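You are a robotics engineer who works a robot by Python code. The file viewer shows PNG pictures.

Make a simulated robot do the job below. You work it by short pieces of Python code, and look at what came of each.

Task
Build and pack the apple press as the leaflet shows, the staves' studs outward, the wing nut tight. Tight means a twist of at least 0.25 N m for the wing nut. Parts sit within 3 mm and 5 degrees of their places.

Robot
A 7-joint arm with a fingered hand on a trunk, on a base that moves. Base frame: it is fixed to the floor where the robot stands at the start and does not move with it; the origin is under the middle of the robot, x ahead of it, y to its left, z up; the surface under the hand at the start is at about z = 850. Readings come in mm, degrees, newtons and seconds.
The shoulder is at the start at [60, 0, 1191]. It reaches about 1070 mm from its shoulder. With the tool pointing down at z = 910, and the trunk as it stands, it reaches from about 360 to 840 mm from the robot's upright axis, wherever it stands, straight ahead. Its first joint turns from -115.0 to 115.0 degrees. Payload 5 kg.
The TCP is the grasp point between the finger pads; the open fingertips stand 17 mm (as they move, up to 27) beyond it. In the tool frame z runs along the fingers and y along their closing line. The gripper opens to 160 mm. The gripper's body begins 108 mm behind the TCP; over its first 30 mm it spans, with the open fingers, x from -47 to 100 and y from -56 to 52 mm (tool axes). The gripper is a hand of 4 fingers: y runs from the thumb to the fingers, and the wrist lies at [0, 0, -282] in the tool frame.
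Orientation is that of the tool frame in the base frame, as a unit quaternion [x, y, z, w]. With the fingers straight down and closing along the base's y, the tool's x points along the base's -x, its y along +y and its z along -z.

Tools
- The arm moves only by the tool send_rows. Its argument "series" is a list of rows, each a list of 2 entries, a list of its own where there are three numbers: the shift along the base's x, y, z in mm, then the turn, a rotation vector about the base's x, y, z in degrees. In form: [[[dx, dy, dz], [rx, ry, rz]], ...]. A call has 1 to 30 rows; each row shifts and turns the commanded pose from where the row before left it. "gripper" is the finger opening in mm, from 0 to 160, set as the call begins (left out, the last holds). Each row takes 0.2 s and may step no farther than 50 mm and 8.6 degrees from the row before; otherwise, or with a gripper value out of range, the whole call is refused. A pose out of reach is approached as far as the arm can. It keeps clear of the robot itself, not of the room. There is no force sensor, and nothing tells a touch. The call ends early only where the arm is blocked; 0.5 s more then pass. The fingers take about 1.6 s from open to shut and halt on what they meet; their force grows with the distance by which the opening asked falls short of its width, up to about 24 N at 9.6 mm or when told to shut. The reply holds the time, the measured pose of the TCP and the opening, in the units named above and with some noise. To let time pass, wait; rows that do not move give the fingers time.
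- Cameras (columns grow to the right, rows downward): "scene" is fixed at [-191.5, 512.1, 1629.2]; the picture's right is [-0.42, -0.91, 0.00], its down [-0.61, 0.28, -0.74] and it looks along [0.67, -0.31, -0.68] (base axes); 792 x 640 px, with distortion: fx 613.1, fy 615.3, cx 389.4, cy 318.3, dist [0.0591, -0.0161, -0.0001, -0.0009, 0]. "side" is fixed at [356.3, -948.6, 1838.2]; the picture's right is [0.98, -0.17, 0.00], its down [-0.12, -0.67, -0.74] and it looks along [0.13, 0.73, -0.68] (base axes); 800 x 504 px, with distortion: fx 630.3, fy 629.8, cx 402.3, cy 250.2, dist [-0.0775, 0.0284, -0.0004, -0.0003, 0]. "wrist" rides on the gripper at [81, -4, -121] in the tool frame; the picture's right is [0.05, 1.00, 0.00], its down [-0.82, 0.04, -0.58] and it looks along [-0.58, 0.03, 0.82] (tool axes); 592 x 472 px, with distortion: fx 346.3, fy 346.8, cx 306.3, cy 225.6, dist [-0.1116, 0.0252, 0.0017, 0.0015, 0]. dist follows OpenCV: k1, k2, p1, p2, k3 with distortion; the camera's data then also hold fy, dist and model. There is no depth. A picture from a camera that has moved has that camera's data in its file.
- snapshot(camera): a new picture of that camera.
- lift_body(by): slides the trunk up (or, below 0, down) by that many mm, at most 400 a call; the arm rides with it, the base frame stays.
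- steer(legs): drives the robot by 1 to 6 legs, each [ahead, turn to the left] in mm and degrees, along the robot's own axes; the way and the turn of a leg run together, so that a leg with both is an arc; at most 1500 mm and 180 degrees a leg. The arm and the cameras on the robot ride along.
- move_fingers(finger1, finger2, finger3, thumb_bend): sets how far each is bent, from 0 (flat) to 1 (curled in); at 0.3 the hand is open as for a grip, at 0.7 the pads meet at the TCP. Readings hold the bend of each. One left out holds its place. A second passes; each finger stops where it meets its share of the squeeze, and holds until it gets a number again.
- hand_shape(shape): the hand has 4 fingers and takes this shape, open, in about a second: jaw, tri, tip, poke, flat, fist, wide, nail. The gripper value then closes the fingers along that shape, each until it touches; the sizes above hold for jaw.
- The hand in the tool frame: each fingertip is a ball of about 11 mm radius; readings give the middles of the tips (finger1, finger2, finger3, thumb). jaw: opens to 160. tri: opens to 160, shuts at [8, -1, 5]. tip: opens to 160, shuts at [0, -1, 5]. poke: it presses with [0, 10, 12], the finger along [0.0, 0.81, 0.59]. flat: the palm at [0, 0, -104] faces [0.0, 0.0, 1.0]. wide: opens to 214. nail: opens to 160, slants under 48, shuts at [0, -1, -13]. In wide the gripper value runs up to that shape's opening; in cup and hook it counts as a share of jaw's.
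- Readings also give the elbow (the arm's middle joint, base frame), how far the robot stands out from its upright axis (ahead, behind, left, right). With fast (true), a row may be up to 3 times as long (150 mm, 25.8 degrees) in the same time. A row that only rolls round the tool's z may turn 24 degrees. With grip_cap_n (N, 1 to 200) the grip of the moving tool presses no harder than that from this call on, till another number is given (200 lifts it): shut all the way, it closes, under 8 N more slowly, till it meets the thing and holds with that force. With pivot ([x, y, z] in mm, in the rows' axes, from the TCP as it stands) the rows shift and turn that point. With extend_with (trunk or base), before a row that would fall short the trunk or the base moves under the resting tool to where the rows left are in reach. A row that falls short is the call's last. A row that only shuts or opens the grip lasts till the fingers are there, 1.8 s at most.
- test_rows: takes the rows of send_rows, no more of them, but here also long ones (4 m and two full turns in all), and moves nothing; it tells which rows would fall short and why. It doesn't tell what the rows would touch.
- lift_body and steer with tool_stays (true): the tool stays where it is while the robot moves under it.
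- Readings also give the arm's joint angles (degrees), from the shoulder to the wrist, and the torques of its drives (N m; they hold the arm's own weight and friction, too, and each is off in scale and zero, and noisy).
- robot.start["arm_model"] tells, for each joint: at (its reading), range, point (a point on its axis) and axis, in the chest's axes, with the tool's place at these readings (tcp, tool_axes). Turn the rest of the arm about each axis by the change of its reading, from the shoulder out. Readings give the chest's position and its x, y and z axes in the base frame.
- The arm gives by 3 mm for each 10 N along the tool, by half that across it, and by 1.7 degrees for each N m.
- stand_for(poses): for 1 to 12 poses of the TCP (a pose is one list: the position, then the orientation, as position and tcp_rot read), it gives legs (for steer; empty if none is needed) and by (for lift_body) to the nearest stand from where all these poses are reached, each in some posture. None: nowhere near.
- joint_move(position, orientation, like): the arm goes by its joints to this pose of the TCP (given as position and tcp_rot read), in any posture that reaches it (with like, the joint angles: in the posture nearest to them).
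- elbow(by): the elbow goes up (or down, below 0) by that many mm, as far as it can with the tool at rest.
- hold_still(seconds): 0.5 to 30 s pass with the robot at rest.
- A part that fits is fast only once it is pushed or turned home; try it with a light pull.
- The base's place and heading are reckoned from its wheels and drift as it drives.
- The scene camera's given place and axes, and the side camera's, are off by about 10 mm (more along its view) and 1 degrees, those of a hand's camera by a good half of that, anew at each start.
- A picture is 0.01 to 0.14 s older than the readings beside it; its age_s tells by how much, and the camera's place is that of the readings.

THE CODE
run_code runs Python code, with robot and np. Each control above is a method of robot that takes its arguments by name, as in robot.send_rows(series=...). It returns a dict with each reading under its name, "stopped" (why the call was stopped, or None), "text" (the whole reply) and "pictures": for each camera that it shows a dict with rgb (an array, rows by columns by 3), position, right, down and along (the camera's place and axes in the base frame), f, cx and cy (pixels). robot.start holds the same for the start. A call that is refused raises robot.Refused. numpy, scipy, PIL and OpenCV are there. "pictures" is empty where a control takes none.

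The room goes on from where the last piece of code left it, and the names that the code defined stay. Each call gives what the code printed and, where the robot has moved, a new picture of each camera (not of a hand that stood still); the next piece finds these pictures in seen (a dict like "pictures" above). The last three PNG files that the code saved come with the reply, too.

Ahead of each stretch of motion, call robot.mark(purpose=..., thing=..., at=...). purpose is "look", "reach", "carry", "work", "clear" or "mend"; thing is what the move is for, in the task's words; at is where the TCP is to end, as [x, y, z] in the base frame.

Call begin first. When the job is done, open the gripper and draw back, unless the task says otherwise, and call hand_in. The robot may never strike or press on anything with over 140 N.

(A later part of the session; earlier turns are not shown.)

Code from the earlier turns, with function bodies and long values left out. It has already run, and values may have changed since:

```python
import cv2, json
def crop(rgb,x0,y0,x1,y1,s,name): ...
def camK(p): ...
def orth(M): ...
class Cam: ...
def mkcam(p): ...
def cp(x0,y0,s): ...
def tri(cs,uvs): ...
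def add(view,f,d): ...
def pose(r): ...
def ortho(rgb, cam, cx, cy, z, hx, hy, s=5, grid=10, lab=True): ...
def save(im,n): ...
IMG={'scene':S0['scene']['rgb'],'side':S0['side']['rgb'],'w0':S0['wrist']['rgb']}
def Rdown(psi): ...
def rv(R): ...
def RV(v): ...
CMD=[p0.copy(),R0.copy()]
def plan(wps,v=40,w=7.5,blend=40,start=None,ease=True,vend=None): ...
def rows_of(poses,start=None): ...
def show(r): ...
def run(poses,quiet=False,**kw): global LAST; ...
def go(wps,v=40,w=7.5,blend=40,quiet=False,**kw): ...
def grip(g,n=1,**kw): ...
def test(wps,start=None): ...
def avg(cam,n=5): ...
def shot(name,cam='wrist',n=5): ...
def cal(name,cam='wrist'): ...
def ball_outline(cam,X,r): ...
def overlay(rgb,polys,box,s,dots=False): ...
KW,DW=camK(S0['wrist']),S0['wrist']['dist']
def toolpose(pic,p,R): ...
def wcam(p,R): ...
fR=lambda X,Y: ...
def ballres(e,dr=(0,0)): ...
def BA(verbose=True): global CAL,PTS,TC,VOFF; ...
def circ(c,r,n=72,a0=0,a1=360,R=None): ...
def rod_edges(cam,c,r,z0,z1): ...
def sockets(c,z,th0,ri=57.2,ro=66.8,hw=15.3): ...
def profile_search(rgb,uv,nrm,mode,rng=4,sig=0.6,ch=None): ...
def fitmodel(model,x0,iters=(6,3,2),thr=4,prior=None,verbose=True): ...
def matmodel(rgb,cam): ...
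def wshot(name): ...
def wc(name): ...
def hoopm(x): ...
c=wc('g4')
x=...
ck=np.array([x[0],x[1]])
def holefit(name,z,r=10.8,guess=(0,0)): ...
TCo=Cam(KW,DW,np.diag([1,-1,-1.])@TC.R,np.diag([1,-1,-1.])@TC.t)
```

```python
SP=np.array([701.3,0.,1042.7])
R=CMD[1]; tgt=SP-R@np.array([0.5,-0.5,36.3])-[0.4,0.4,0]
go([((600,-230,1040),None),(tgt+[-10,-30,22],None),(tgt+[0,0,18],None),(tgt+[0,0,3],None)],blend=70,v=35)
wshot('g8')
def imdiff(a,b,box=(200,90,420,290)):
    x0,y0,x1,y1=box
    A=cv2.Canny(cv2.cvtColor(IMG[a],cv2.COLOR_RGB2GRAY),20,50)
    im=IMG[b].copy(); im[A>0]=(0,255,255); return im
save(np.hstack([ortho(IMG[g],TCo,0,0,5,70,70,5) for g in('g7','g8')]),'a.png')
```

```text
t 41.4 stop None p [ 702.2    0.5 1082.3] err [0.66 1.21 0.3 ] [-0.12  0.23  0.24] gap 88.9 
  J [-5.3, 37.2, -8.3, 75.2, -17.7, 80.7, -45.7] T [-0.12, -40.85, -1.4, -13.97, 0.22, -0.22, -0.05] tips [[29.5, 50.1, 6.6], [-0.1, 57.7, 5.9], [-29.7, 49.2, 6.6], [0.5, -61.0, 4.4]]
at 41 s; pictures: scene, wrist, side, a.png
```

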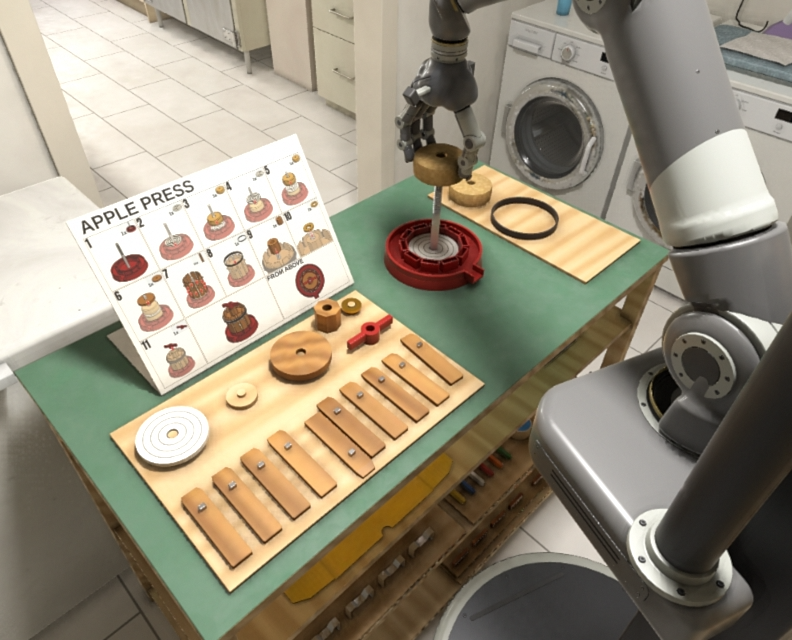

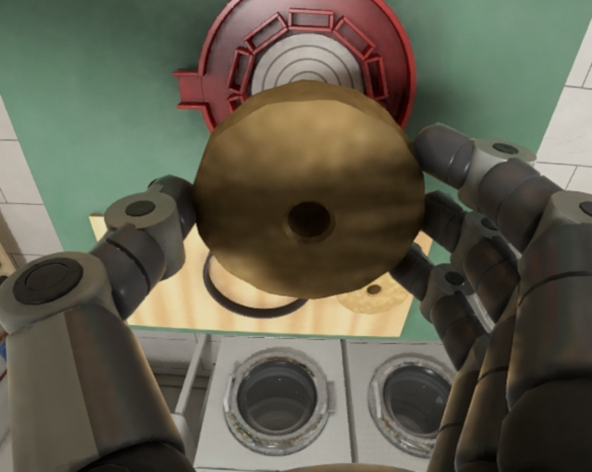

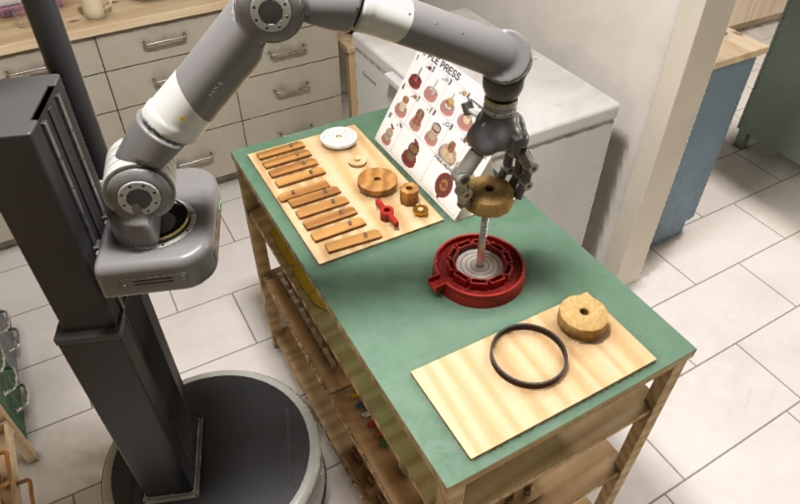

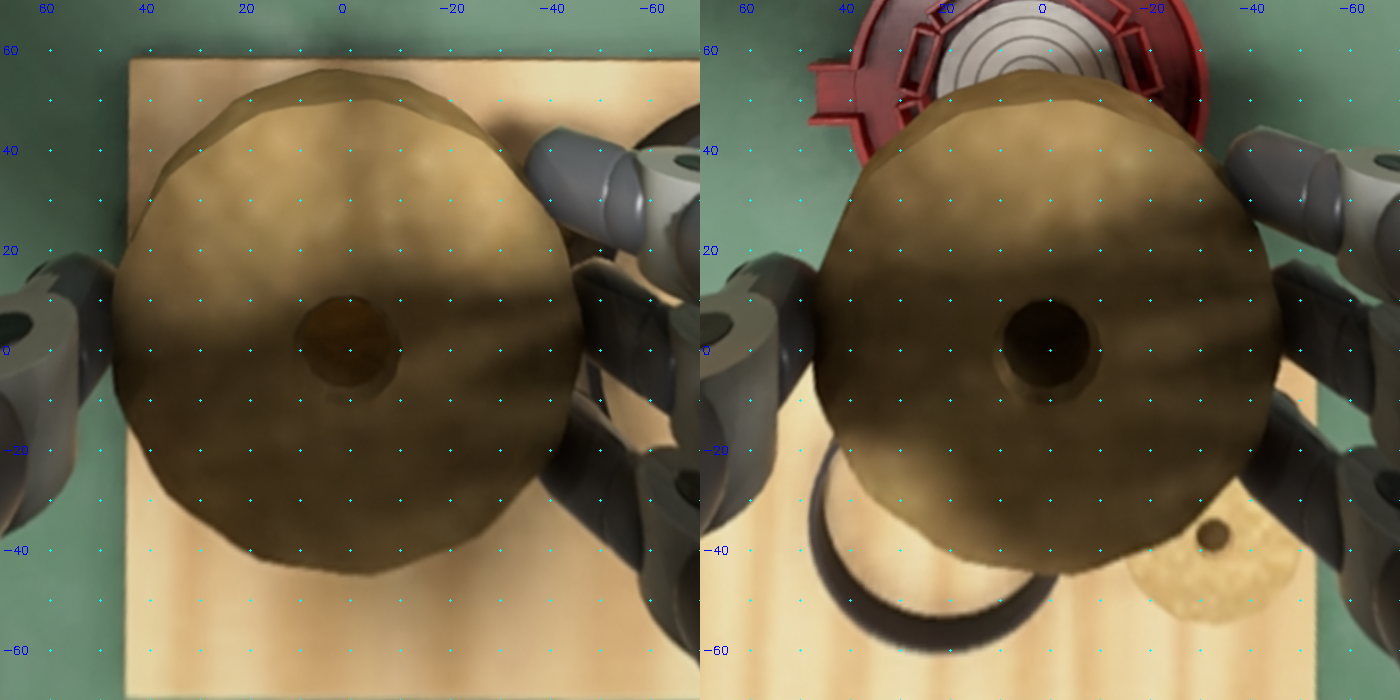

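```python
x,y=CMD[0][:2]
def rimfit(name,z=-1.5,r=47.5): return fitmodel(lambda q:[(IMG[name],TC,circ([q[0],q[1],z],q[2],40,130,230),'edge'),(IMG[name],TC,circ([q[0],q[1],z],q[2],40,-50,50),'edge')],[0,-.5,r],iters=(5,3),prior=[10,1,1])
a=rimfit('g8')
go([((x,y,1066),None)],v=10)
wshot('g9'); b=rimfit('g9')
if np.abs(a-b).max()<1:
    go([((x,y,944),None)],v=25)
    wshot('g10'); b=rimfit('g10')
```

```text
fit [ 0.24 -0.65 48.71] n 81 med 0.57
t 42.5 stop None p [ 702.7   -0.5 1067. ] err [1.16 0.21 1.  ] [-0.05  0.32  0.08] gap 88.9 
  J [-5.2, 37.9, -8.1, 76.4, -16.8, 78.3, -44.9] T [-1.12, -41.18, -1.98, -14.38, -0.05, -0.02, -0.1] tips [[29.5, 50.1, 6.6], [-0.1, 57.7, 5.9], [-29.7, 49.2, 6.6], [0.5, -61.0, 4.4]]
fit [ 0.3  -0.71 48.65] n 82 med 0.59
t 44.3 stop None p [703.4   0.4 944.4] err [1.86 1.11 0.4 ] [0.04 0.25 0.08] gap 88.9 
  J [-4.3, 46.1, -6.5, 81.1, -11.1, 62.5, -40.0] T [-0.25, -43.31, -2.05, -12.95, 0.07, -0.1, -0.06] tips [[29.5, 50.1, 6.6], [-0.1, 57.7, 5.9], [-29.7, 49.2, 6.6], [0.5, -61.0, 4.4]]
fit [ 0.35 -0.56 48.66] n 80 med 0.62
at 44 s; pictures: scene, wrist, side
```

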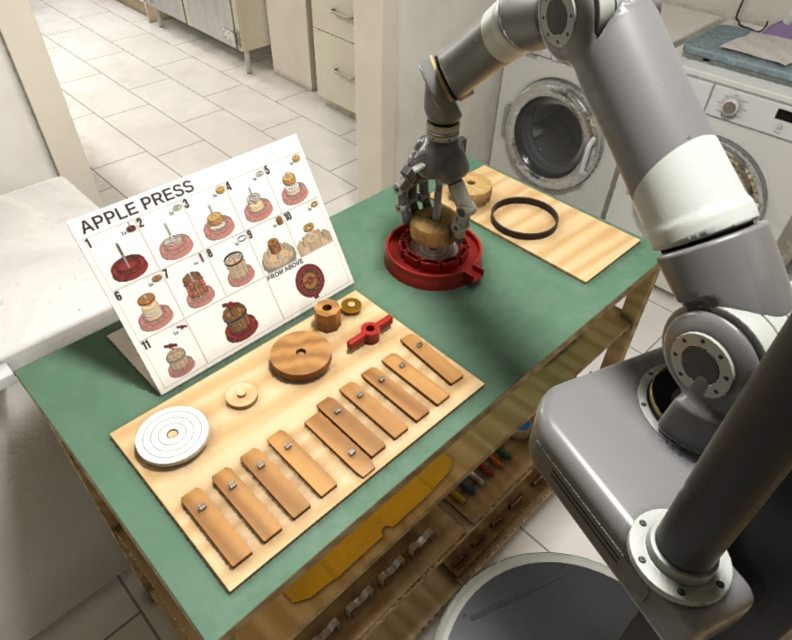

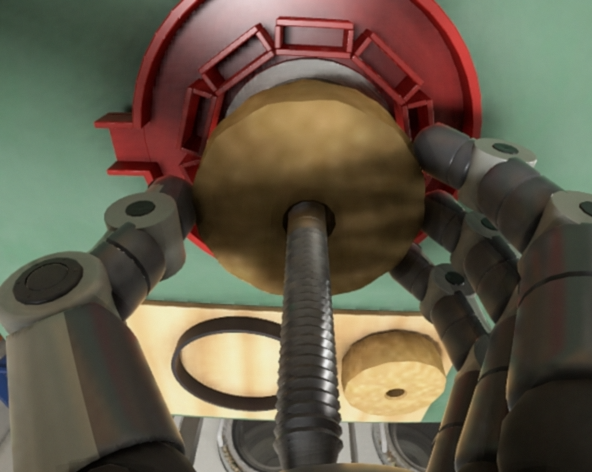

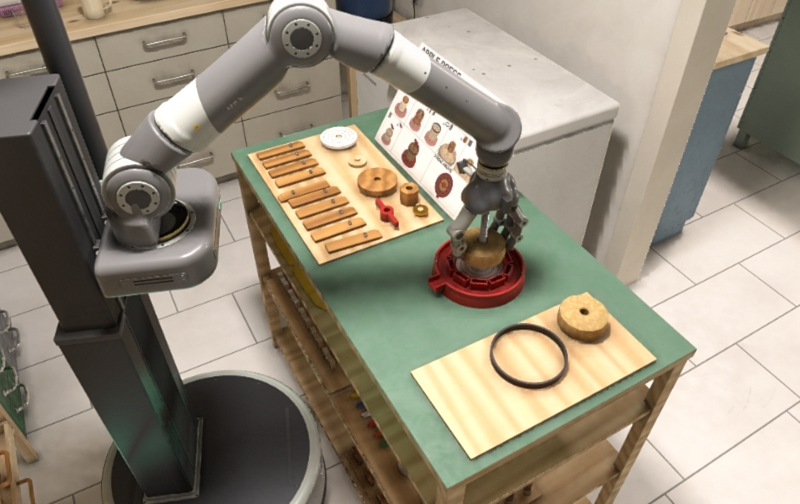

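```python
robot.mark(purpose='clear',thing='first apple cake',at=[702,-1,944])
grip(122,1)
wshot('w9')
robot.mark(purpose='reach',thing='second drain mat',at=[446,574,878])
go([((683,45,995),None),((650,125,1020),None),((470,500,1000),None),((445.7,573.7,945),None)],blend=60,v=45)
wshot('w10'); c=wc('w10')
m=fitmodel(matmodel(IMG['w10'],c),[445.7,573.7,874,0,0],iters=(8,4,2))
save(IMG['w9'],'a.png')
```

```text
t 45.7 stop None p [701.9  -0.4 944.8] err [0.36 0.31 0.8 ] [0.04 0.25 0.08] gap 121.0 
  J [-4.3, 46.0, -6.5, 81.2, -11.1, 62.4, -40.0] T [-0.45, -40.25, -1.4, -12.22, 0.03, -0.04, -0.01] tips [[29.7, 71.1, 7.7], [0.2, 71.8, 6.8], [-30.3, 70.5, 6.0], [-0.1, -73.1, 4.6]]
t 49.6 stop None p [444.6 574.9 945.9] err [-1.1  1.2  0.9] [-0.05  0.32  0.08] gap 121.2 
  J [-57.5, 53.2, -2.4, 67.0, -17.2, 70.6, 15.9] T [-0.16, -43.77, -0.45, -12.73, 0.07, -0.06, -0.09] tips [[29.7, 71.1, 7.7], [0.2, 71.8, 6.8], [-30.3, 70.5, 6.0], [-0.3, -74.9, 4.3]]
fit [445.88 574.69 874.49  -0.03  -0.08] n 180 med 0.02
at 50 s; pictures: scene, wrist, side, a.png
```

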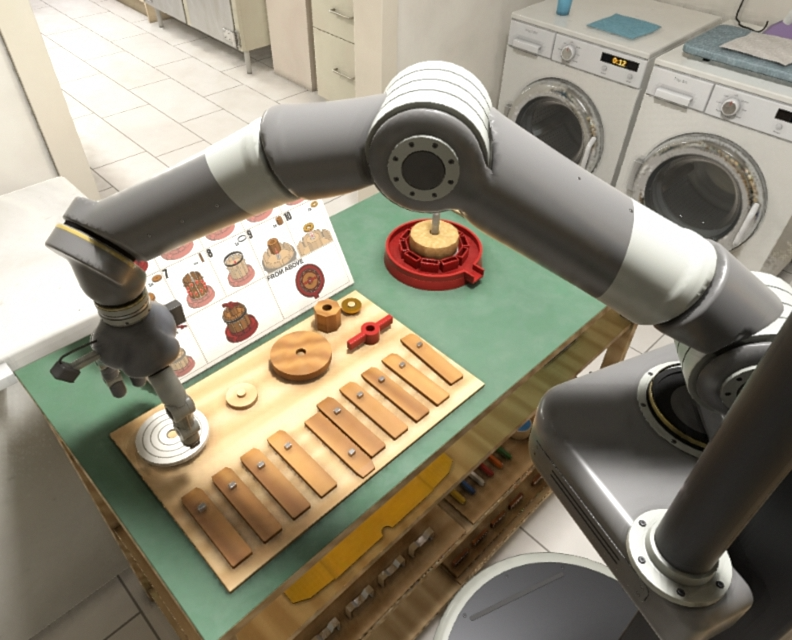

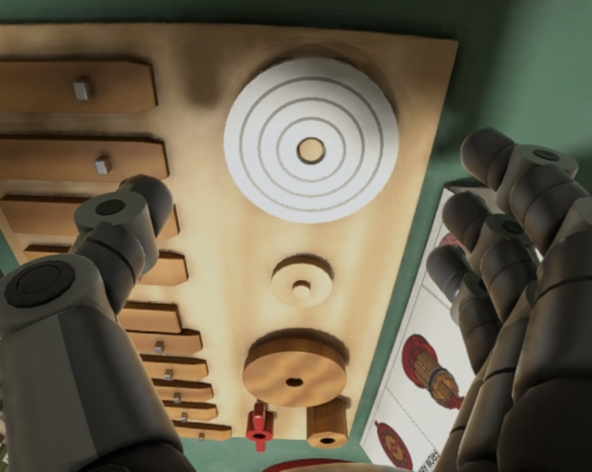

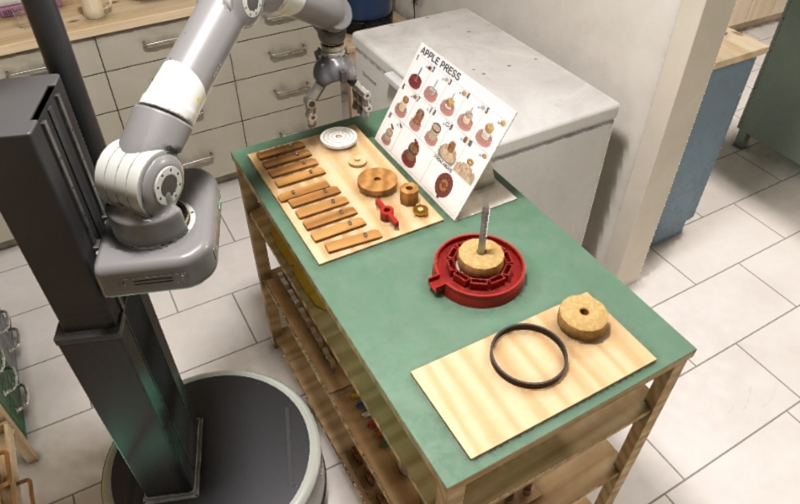

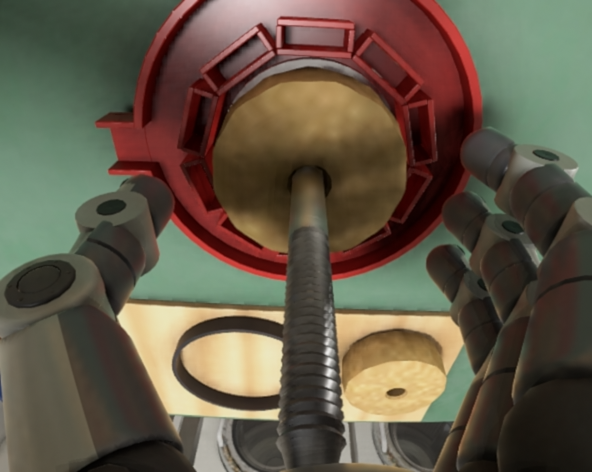

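```python
go([((446.2,574.3,877.5),None)],v=30)
grip(88,1,grip_cap_n=10)
wshot('g11'); m=fitmodel(matmodel(IMG['g11'],TC),[0,-1,4.5,0,0],iters=(10,5,3,2))
if abs(m[0])<4:
    robot.mark(purpose='carry',thing='second drain mat',at=[701,0,944])
    go([((446.2,574.3,910),None)],v=15)
    wshot('g12'); m=fitmodel(matmodel(IMG['g12'],TC),[0,-1,4.5,0,0],iters=(10,5,3,2))
```

```text
t 50.9 stop None p [446.5 574.3 877.4] err [ 0.3  0.  -0.1] [0.04 0.25 0.08] gap 121.2 
  J [-57.1, 58.7, -1.8, 67.1, -15.2, 63.7, 18.2] T [-0.57, -45.4, -0.86, -11.86, -0.03, -0.18, -0.19] tips [[29.7, 71.1, 7.7], [0.2, 71.8, 6.8], [-30.3, 70.5, 6.0], [-0.3, -74.9, 4.3]]
t 52.4 stop None p [446.7 574.3 877.7] err [0.5 0.  0.2] [0.04 0.25 0.08] gap 88.4 
  J [-57.1, 58.7, -1.9, 67.2, -15.1, 63.6, 18.2] T [-0.54, -45.03, -0.62, -11.51, 0.04, -0.02, -0.02] tips [[30.1, 50.0, 5.8], [-0.1, 56.9, 6.6], [-30.4, 48.7, 6.1], [-0.4, -60.4, 4.1]]
fit [-0.19 -0.6   4.02 -0.1   0.23] n 180 med 0.11
t 53.6 stop None p [445.9 575.6 911.5] err [-0.3  1.3  1.5] [0.04 0.25 0.08] gap 89.0 
  J [-57.2, 56.0, -2.0, 67.2, -16.1, 66.9, 17.1] T [-0.83, -43.6, -1.57, -13.07, -0.11, -0.04, -0.02] tips [[30.6, 50.5, 6.4], [-0.1, 56.9, 6.6], [-30.4, 48.7, 6.1], [0.4, -61.9, 4.9]]
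fit [-0.2  -1.13  4.31  0.26 -0.14] n 180 med 0.1
at 54 s; pictures: scene, wrist, side
```

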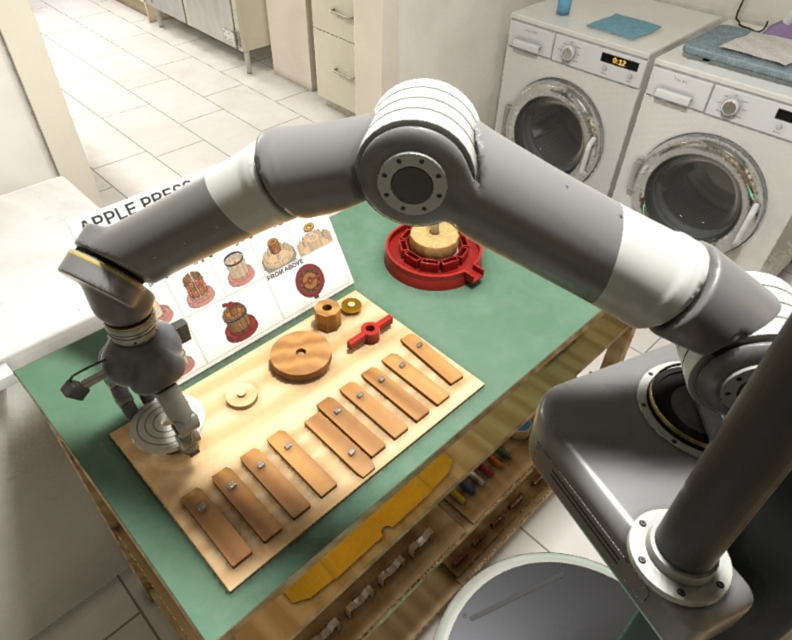

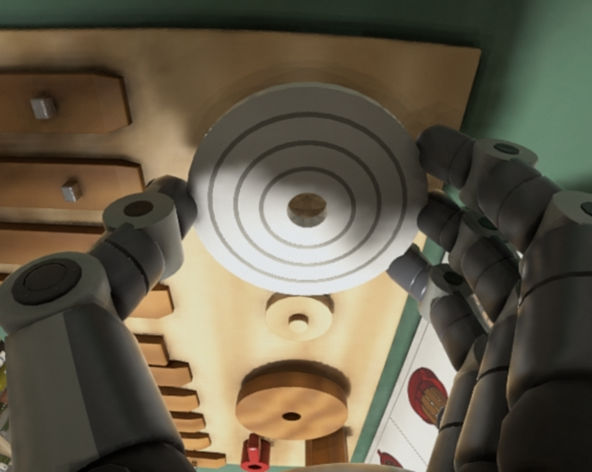

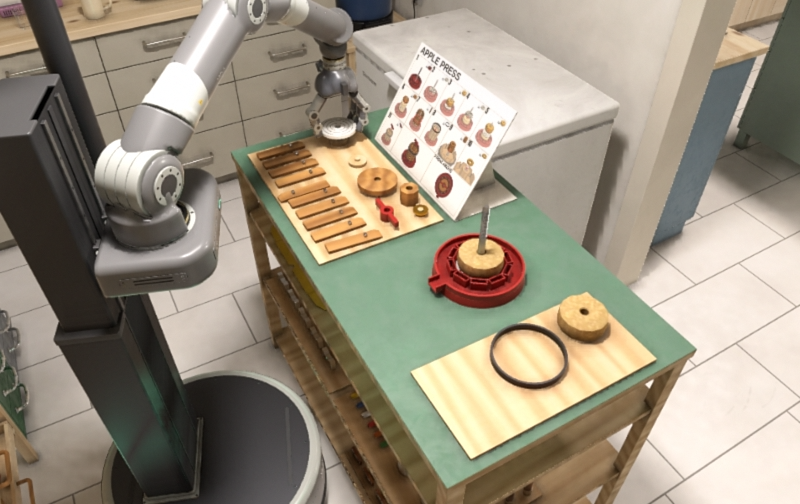

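```python
SP=np.array([701.5,0.,1042.7]); BIAS=np.array([0.7,0.6,0.4])
R=CMD[1]; tgt=SP-R@np.array([m[0],m[1],m[2]+8])-BIAS
go([((460,540,1010),None),((660,110,1075),None),(tgt+[0,0,16],None),(tgt+[0,0,3],None)],blend=70,v=42)
wshot('g13'); m2=fitmodel(matmodel(IMG['g13'],TC),m,iters=(10,5,3,2))
c=wc('g13'); save(overlay(IMG['g13'],[c.proj(circ(SP,4.3))],(250,150,370,260),6,True),'a.png')
if np.abs(m2-m)[:3].max()<1:
    x,y=CMD[0][:2]
    go([((x,y,1036),None)],v=12)
    wshot('g14'); m3=fitmodel(matmodel(IMG['g14'],TC),m,iters=(10,5,3,2))
    if np.abs(m3-m2).max()<1.5:
        go([((x,y,944),None)],v=25)
        wshot('g15'); m3=fitmodel(matmodel(IMG['g15'],TC),m,iters=(10,5,3,2))
```

```text
t 57.9 stop None p [ 702.9    0.9 1058. ] err [1.1  0.93 0.39] [0.2  0.28 0.08] gap 88.7 
  J [-5.8, 38.7, -9.2, 76.5, -15.6, 77.4, -45.3] T [-0.3, -38.99, -2.2, -13.11, -0.01, 0.09, 0.03] tips [[30.6, 50.5, 6.4], [-0.1, 56.9, 6.6], [-30.4, 48.7, 6.1], [0.4, -61.9, 4.9]]
fit [ 0.53 -1.2   3.7   0.42 -0.86] n 180 med 0.08
t 59.1 stop None p [ 702.4    0.4 1036.3] err [0.6  0.43 0.3 ] [0.04 0.25 0.08] gap 88.7 
  J [-5.8, 39.7, -8.9, 78.1, -14.4, 74.1, -44.1] T [-0.44, -40.31, -1.99, -13.28, 0.05, -0.04, -0.05] tips [[30.6, 50.5, 6.4], [-0.1, 56.9, 6.6], [-30.4, 48.7, 6.1], [0.4, -61.9, 4.9]]
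fit [ 0.53 -1.26  3.66  0.31 -0.79] n 180 med 0.08
t 60.6 stop None p [702.2   1.  944.7] err [0.4  1.03 0.7 ] [0.04 0.25 0.08] gap 88.7 
  J [-5.0, 46.2, -7.6, 81.0, -10.2, 62.6, -40.6] T [0.15, -41.32, -1.82, -12.24, 0.14, -0.25, -0.02] tips [[30.6, 50.5, 6.4], [-0.1, 56.9, 6.6], [-30.4, 48.7, 6.1], [0.4, -61.9, 4.9]]
fit [ 0.53 -1.25  3.66  0.32 -0.82] n 160 med 0.09
at 61 s; pictures: scene, wrist, side, a.png
```

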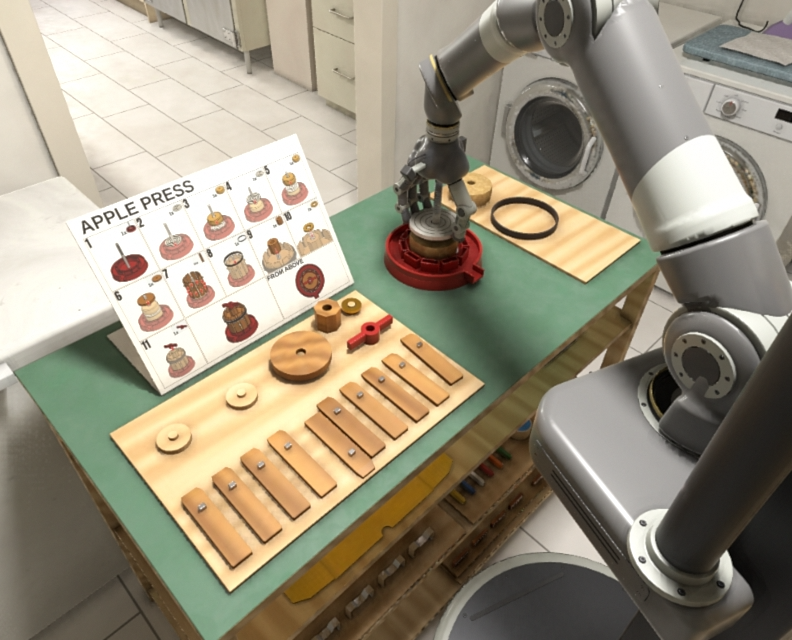

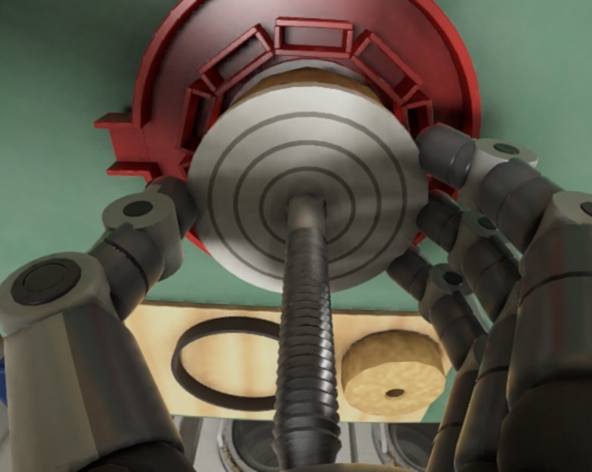

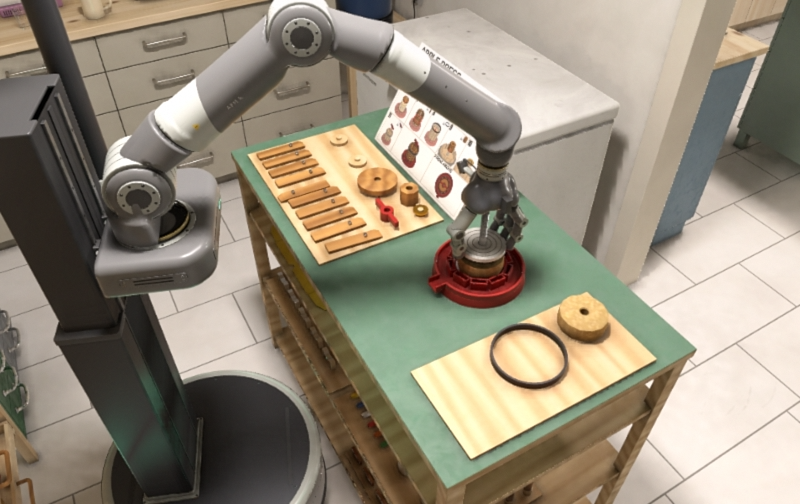

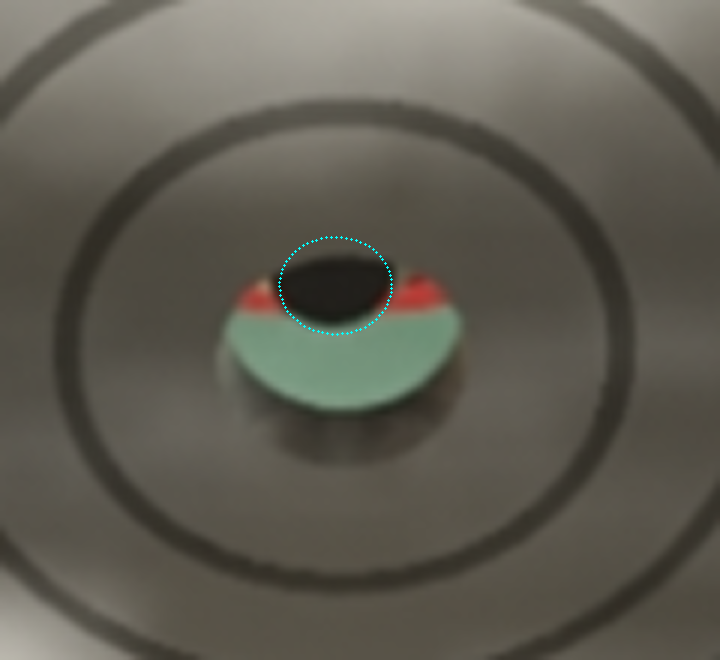

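```python
def Rtilt(psi,a):  # a>0: wrist leans toward tool +x (camera side)
    R=Rdown(psi); return R@RV([0,-a,0])
Rk=Rtilt(78,13); print(Rk)
ckF=np.array([871,-184.6,879.]); gk=ckF-5.5*Rk[:,2]
test([((715,-45,990),Rdown(19.3)),((760,-120,995),Rtilt(40,4)),(gk+[-8,2,70],Rk),(gk,Rk),(gk+[-20,5,120],Rk),((701,0,1085),Rk),((701,0,950),Rk)])
```

```text
[[-0.95  0.21  0.22]
 [ 0.2   0.98 -0.05]
 [-0.22  0.   -0.97]]
every row is in reach
fingertips at the last pose, as now bent (base frame): [[685.0, 56.0, 938.0], [715.0, 55.0, 944.0], [742.0, 42.0, 952.0], [690.0, -61.0, 947.0]]
at 61 s; pictures: scene, wrist, side
```

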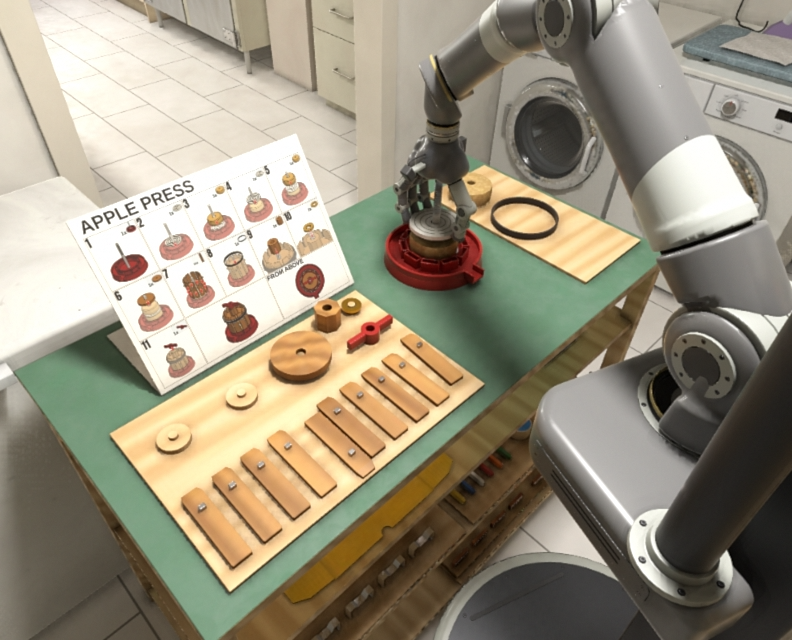

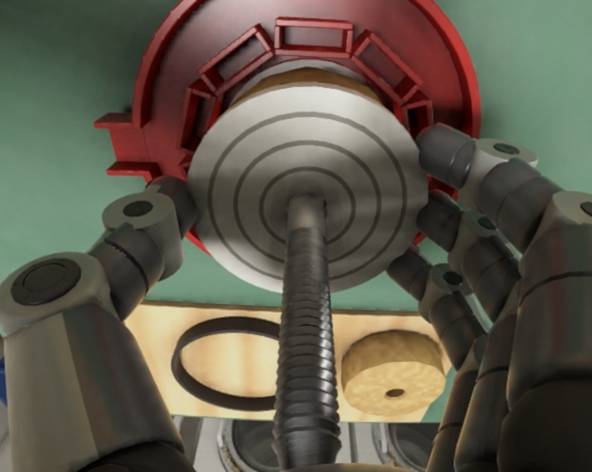

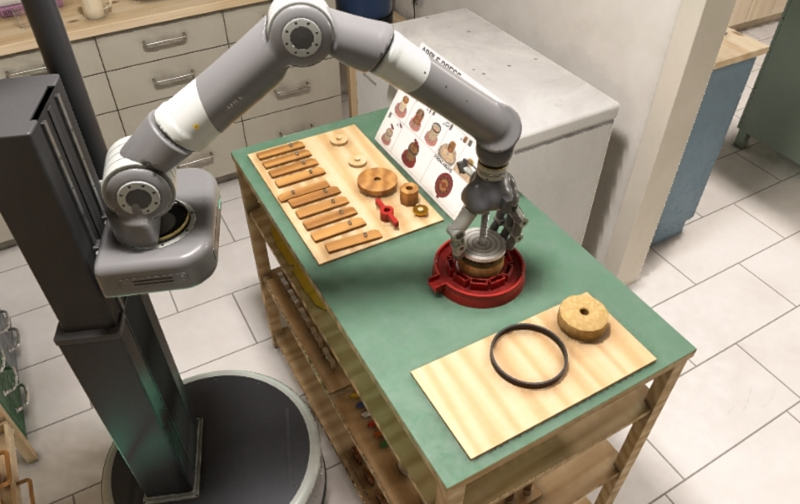

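```python
robot.mark(purpose='clear',thing='second drain mat',at=[702,0,944])
grip(122,1)
wshot('w11'); m=fitmodel(matmodel(IMG['w11'],wc('w11')),[701,0,925,0,0],iters=(10,5,3,2))
robot.mark(purpose='reach',thing='second apple cake',at=gk.tolist())
go([((716,-42,990),Rdown(19.3)),((745,-115,1000),Rdown(24)),(gk+[-4,1,70],Rk)],blend=40)
wshot('w12'); c=wc('w12')
save(ortho(IMG['w12'],c,871,-184.6,896.2,70,70,6),'a.png')
```

```text
t 62.1 stop None p [702.3   1.  944.6] err [0.5  1.03 0.6 ] [0.04 0.25 0.08] gap 121.7 
  J [-5.0, 46.2, -7.6, 81.0, -10.2, 62.6, -40.6] T [-0.32, -40.39, -2.06, -11.76, 0.13, -0.03, -0.01] tips [[30.4, 70.2, 7.2], [-1.0, 71.4, 6.8], [-31.1, 71.1, 7.0], [0.7, -73.7, 3.4]]
fit [700.97   0.33 924.63  -0.03   0.15] n 160 med 0.06
t 65.2 stop None p [ 866.1 -183.4  954.5] err [ 0.31 -0.06  0.14] [ 0.02  0.06 -0.25] gap 121.8 
  J [13.9, 68.5, 3.5, 37.0, -23.8, 72.7, -109.6] T [0.1, -49.39, 0.23, -13.78, 0.17, -0.55, -0.01] tips [[30.4, 70.2, 7.2], [-1.0, 71.4, 6.8], [-31.1, 71.1, 7.0], [0.7, -73.7, 3.4]]
at 65 s; pictures: scene, wrist, side, a.png
```

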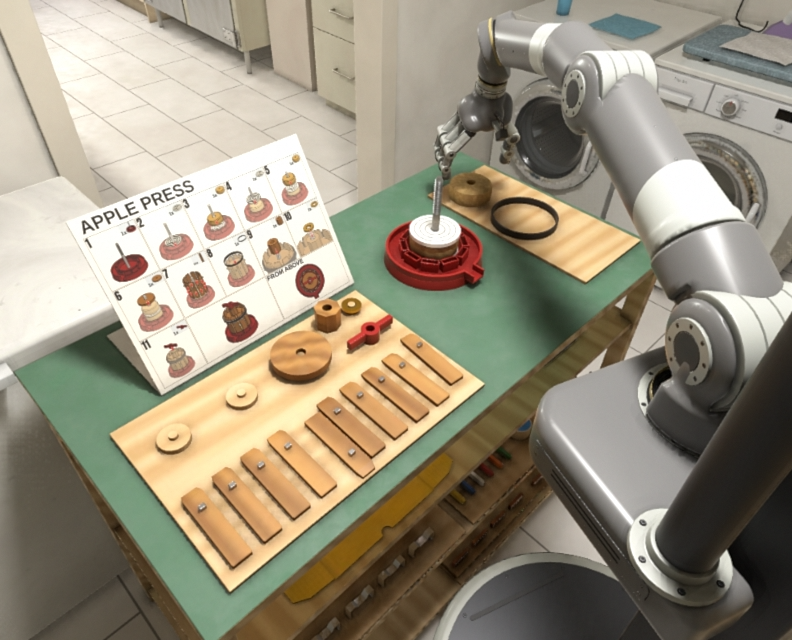

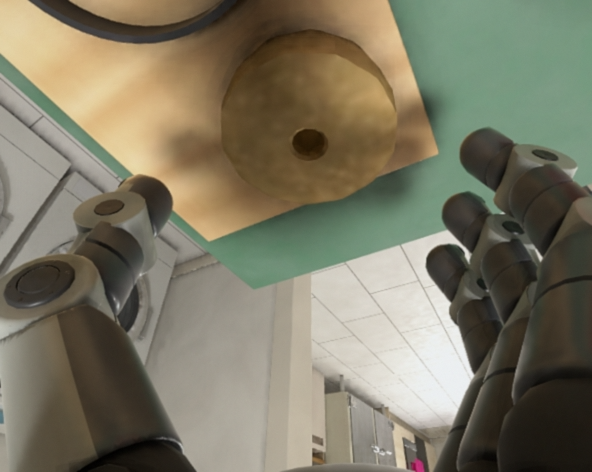

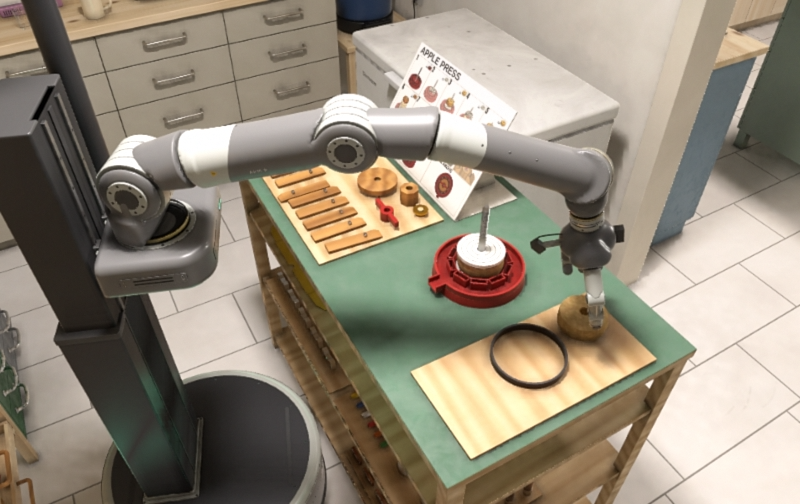

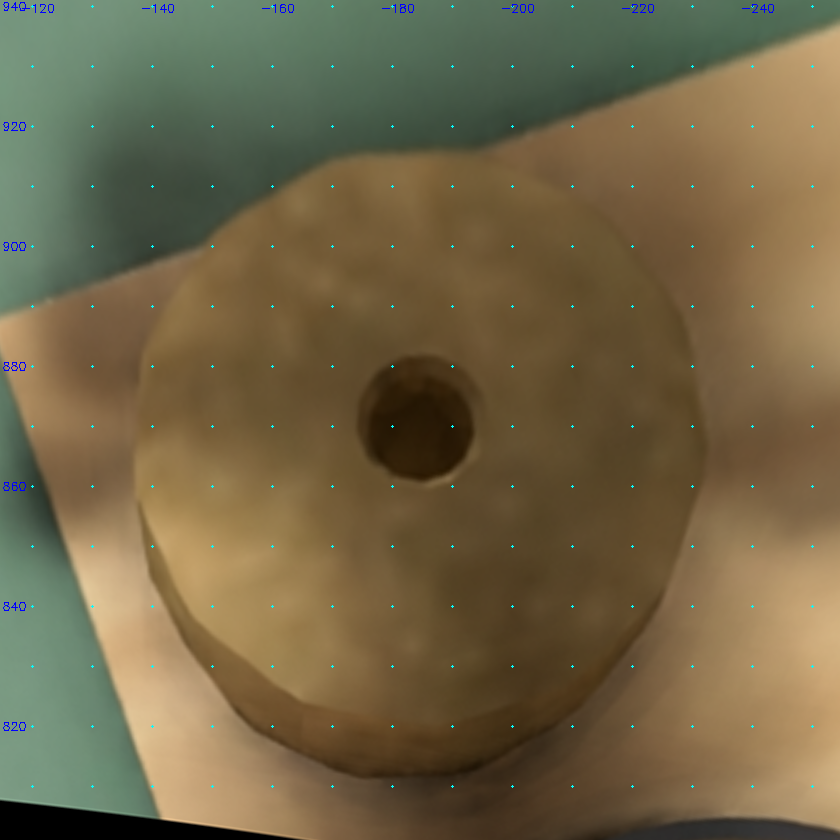

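```python
go([(gk,Rk)],v=28)
r=grip(86,1,grip_cap_n=15)
pk,Rk_m=wshot('g16')
def held_cam(Rw):  # camera in a frame centred on TCP with base-aligned axes at grasp
    return Cam(KW,DW,Rw@TC.R,Rw@TC.t)
hc=held_cam(Rk_m)
ims=[ortho(IMG['g16'],hc,0,0,896.2-pk[2],65,65,5)]
ft=np.array(r['fingertips'])
if abs(ft[0,1]-ft[2,1])<5 and r['finger_gap']>84:
    robot.mark(purpose='carry',thing='second apple cake',at=[700,0,955])
    go([(gk+[-4,1,32],Rk)],v=15); wshot('g17'); ims.append(ortho(IMG['g17'],hc,0,0,896.2-pk[2],65,65,5))
save(np.hstack(ims),'a.png'); print(pk)
```

```text
t 66.6 stop None p [ 870.5 -185.8  886.3] err [ 0.71 -1.46  1.94] [ 0.   -0.05 -0.25] gap 121.8 
  J [14.1, 75.0, 3.9, 34.3, -22.8, 67.9, -107.9] T [-0.62, -49.17, 0.45, -13.66, 0.11, -0.45, -0.04] tips [[30.4, 70.2, 7.2], [-1.0, 71.4, 6.8], [-31.1, 71.1, 7.0], [0.7, -73.7, 3.4]]
t 67.7 stop None p [ 869.7 -184.9  885.5] err [-0.09 -0.56  1.14] [-0.1   0.08 -0.26] gap 94.8 
  J [14.0, 75.0, 3.9, 34.3, -22.9, 67.8, -107.8] T [0.41, -49.34, 0.05, -14.46, -0.03, -0.45, -0.14] tips [[29.8, 54.4, 5.9], [-0.1, 58.6, 6.9], [-29.7, 54.8, 5.5], [0.3, -63.1, 5.1]]
t 69.0 stop None p [ 867.  -183.4  915.9] err [ 1.21 -0.06 -0.46] [ 0.02  0.06 -0.25] gap 89.3 
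  J [14.1, 70.9, 3.9, 37.9, -23.0, 68.5, -107.9] T [-0.71, -51.82, 0.67, -15.69, 0.01, -0.42, -0.1] tips [[29.9, 51.7, 6.5], [0.6, 57.9, 5.8], [-30.0, 50.0, 5.7], [-0.1, -61.8, 3.8]]
[ 869.95 -184.52  885.65]
at 69 s; pictures: scene, wrist, side, a.png
```

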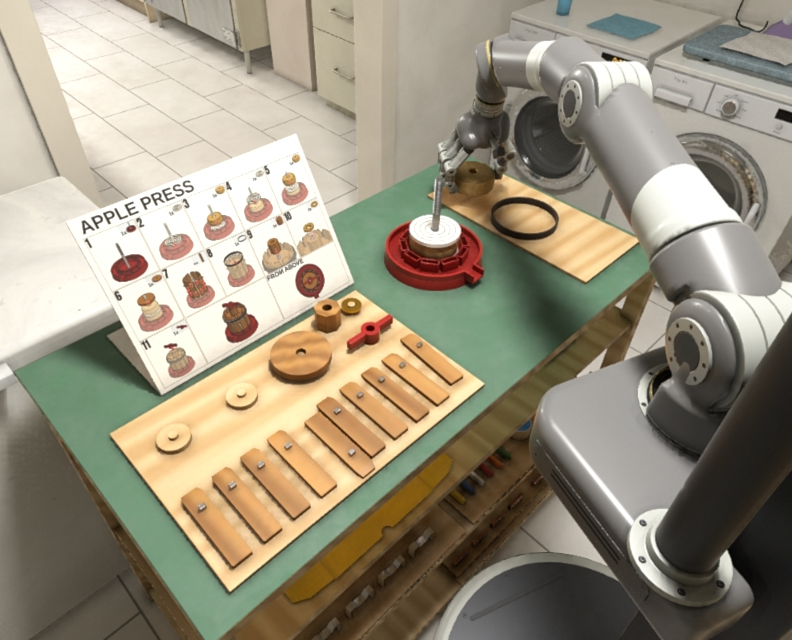

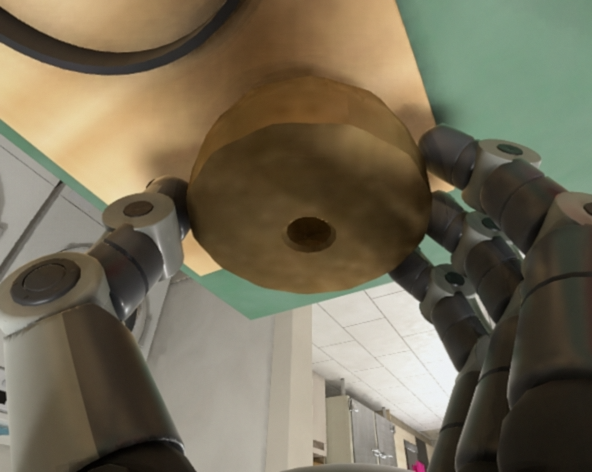

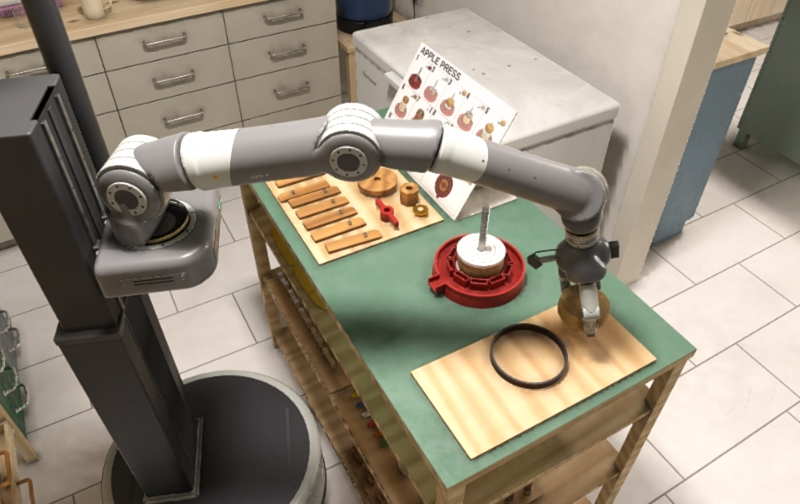

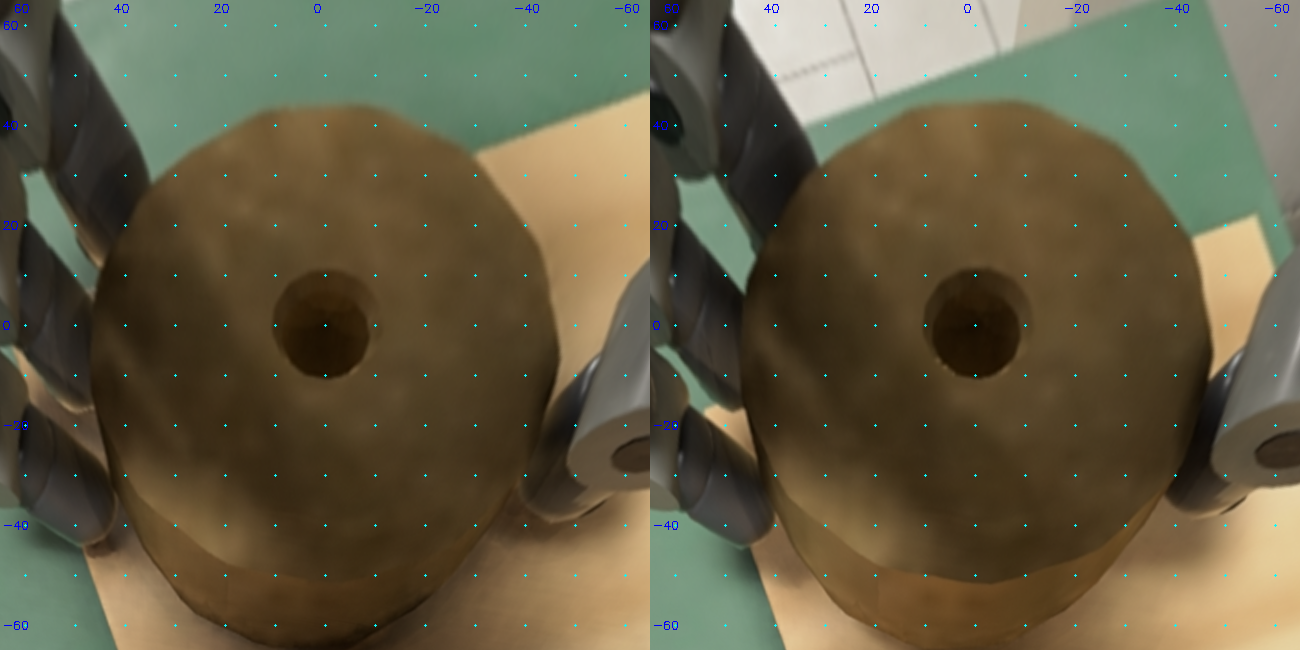

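```python
tgt=SP-np.array([0.7,-0.6,-29.5])-np.array([0.8,0.4,0.3])
go([((835,-160,1040),Rk),(tgt+[20,-20,24],Rk),(tgt+[0,0,18],Rk),(tgt+[0,0,3],Rk)],blend=70,v=35)
def cakefit(name): return fitmodel(lambda q:[(IMG[name],hc,circ([q[0],q[1],10.5],10.8,60),'edge'),(IMG[name],hc,circ([q[0],q[1],7],47.5,40,-45,45),'edge')],[0.7,-0.6],iters=(4,3),thr=2)
a0=cakefit('g17'); wshot('g18'); a=cakefit('g18')
if np.abs(a-a0).max()<1.2:
    x,y=CMD[0][:2]
    go([((x,y,1058),None)],v=10); wshot('g19'); b=cakefit('g19')
    if np.abs(a-b).max()<1.2:
        go([((x,y,955),None)],v=25); wshot('g20'); b=cakefit('g20')
```

```text
t 72.0 stop None p [ 700.     1.6 1075.5] err [0.  1.4 0.6] [-0.1   0.08 -0.26] gap 89.2 
  J [2.2, 28.4, 4.8, 91.7, -22.2, 55.6, -86.2] T [0.2, -36.18, 0.36, -13.94, -0.04, -0.66, -0.03] tips [[29.9, 51.7, 6.5], [0.6, 57.9, 5.8], [-30.0, 50.0, 5.7], [-0.1, -61.8, 3.8]]
fit [ 0.79 -0.68] n 89 med 1.02
fit [ 0.85 -0.68] n 87 med 0.81
t 73.0 stop None p [ 701.    -0.4 1059.2] err [ 1.  -0.6  1.2] [ 0.   -0.05 -0.25] gap 89.3 
  J [2.2, 29.4, 4.8, 92.6, -21.8, 53.2, -85.2] T [-0.27, -35.85, 0.33, -12.97, -0.07, -0.48, -0.11] tips [[29.9, 51.7, 6.5], [0.6, 57.9, 5.8], [-30.0, 50.0, 5.7], [-0.1, -61.8, 3.8]]
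fit [ 0.82 -0.63] n 77 med 0.8
t 74.6 stop None p [699.9  -0.5 956. ] err [-0.1 -0.7  1. ] [ 0.   -0.05 -0.25] gap 89.2 
  J [0.8, 37.5, 2.9, 96.1, -18.8, 39.5, -80.0] T [0.04, -35.89, -0.76, -9.95, 0.06, 0.26, -0.1] tips [[29.9, 51.7, 6.5], [0.6, 57.9, 5.8], [-30.0, 50.0, 5.7], [-0.3, -60.9, 3.3]]
fit [ 2.04 -0.68] n 96 med 1.11
at 75 s; pictures: scene, wrist, side
```

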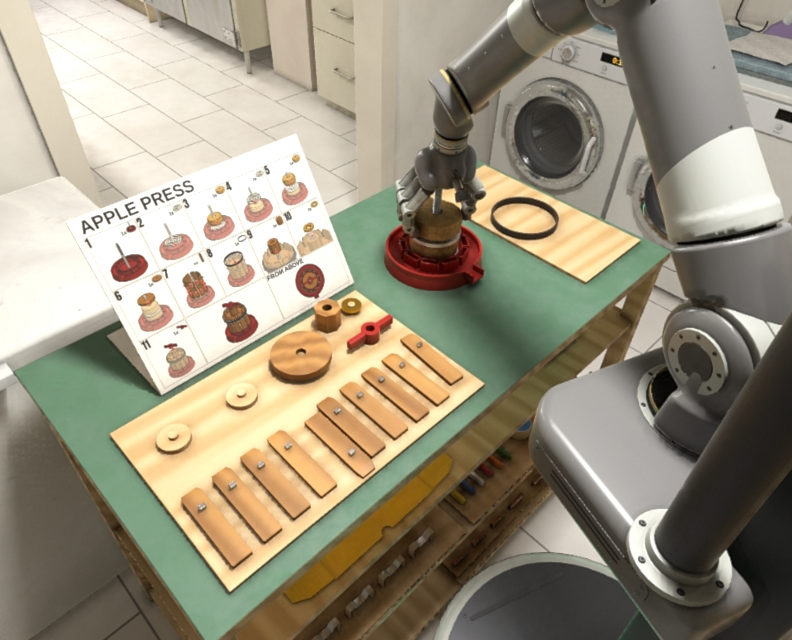

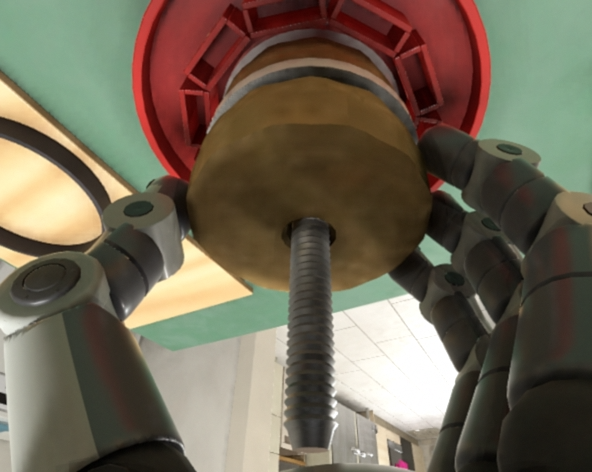

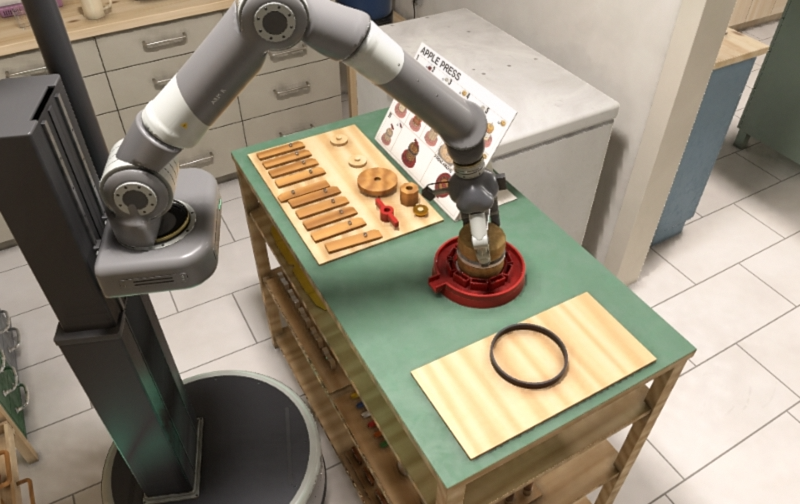

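```python
robot.mark(purpose='clear',thing='second apple cake',at=CMD[0].tolist())
grip(122,1)
robot.mark(purpose='reach',thing='press plate',at=[524.3,347.4,880])
go([((672,6,1005),Rk),((605,35,1020),Rtilt(72,10)),((530,300,985),Rdown(24)),((524.3,347.4,945),Rdown(19.3))],blend=50,v=42)
wshot('w13'); c=wc('w13')
pl=fitmodel(lambda q:[(IMG['w13'],c,circ([q[0],q[1],880.4],q[2],60,150,400),'edge'),(IMG['w13'],c,circ([q[0],q[1],880.4],8.5,60),'edge')],[524.3,347.4,52],iters=(4,3))
save(ortho(IMG['w13'],c,524,347,880.4,70,70,5),'a.png')
```

```text
t 76.2 stop None p [700.5  -0.3 955.9] err [ 0.5 -0.5  0.9] [ 0.02  0.06 -0.25] gap 120.8 
  J [0.8, 37.5, 2.9, 96.2, -18.8, 39.5, -79.9] T [-0.58, -36.14, -0.1, -11.53, -0.05, -0.49, -0.02] tips [[29.9, 71.8, 6.5], [-0.2, 72.3, 6.6], [-30.5, 71.5, 5.3], [0.3, -73.9, 4.4]]
t 79.5 stop None p [525.4 346.6 946.1] err [ 1.1 -0.8  1.1] [0.04 0.25 0.08] gap 120.9 
  J [-38.8, 38.1, -2.8, 95.7, -11.7, 54.2, 1.1] T [-0.08, -37.09, -0.5, -10.71, -0.06, -0.13, -0.09] tips [[29.9, 71.8, 6.5], [-0.2, 72.3, 6.6], [-30.5, 71.5, 5.3], [0.3, -73.9, 4.4]]
fit [524.78 346.12  51.59] n 119 med 0.2
at 79 s; pictures: scene, wrist, side, a.png
```

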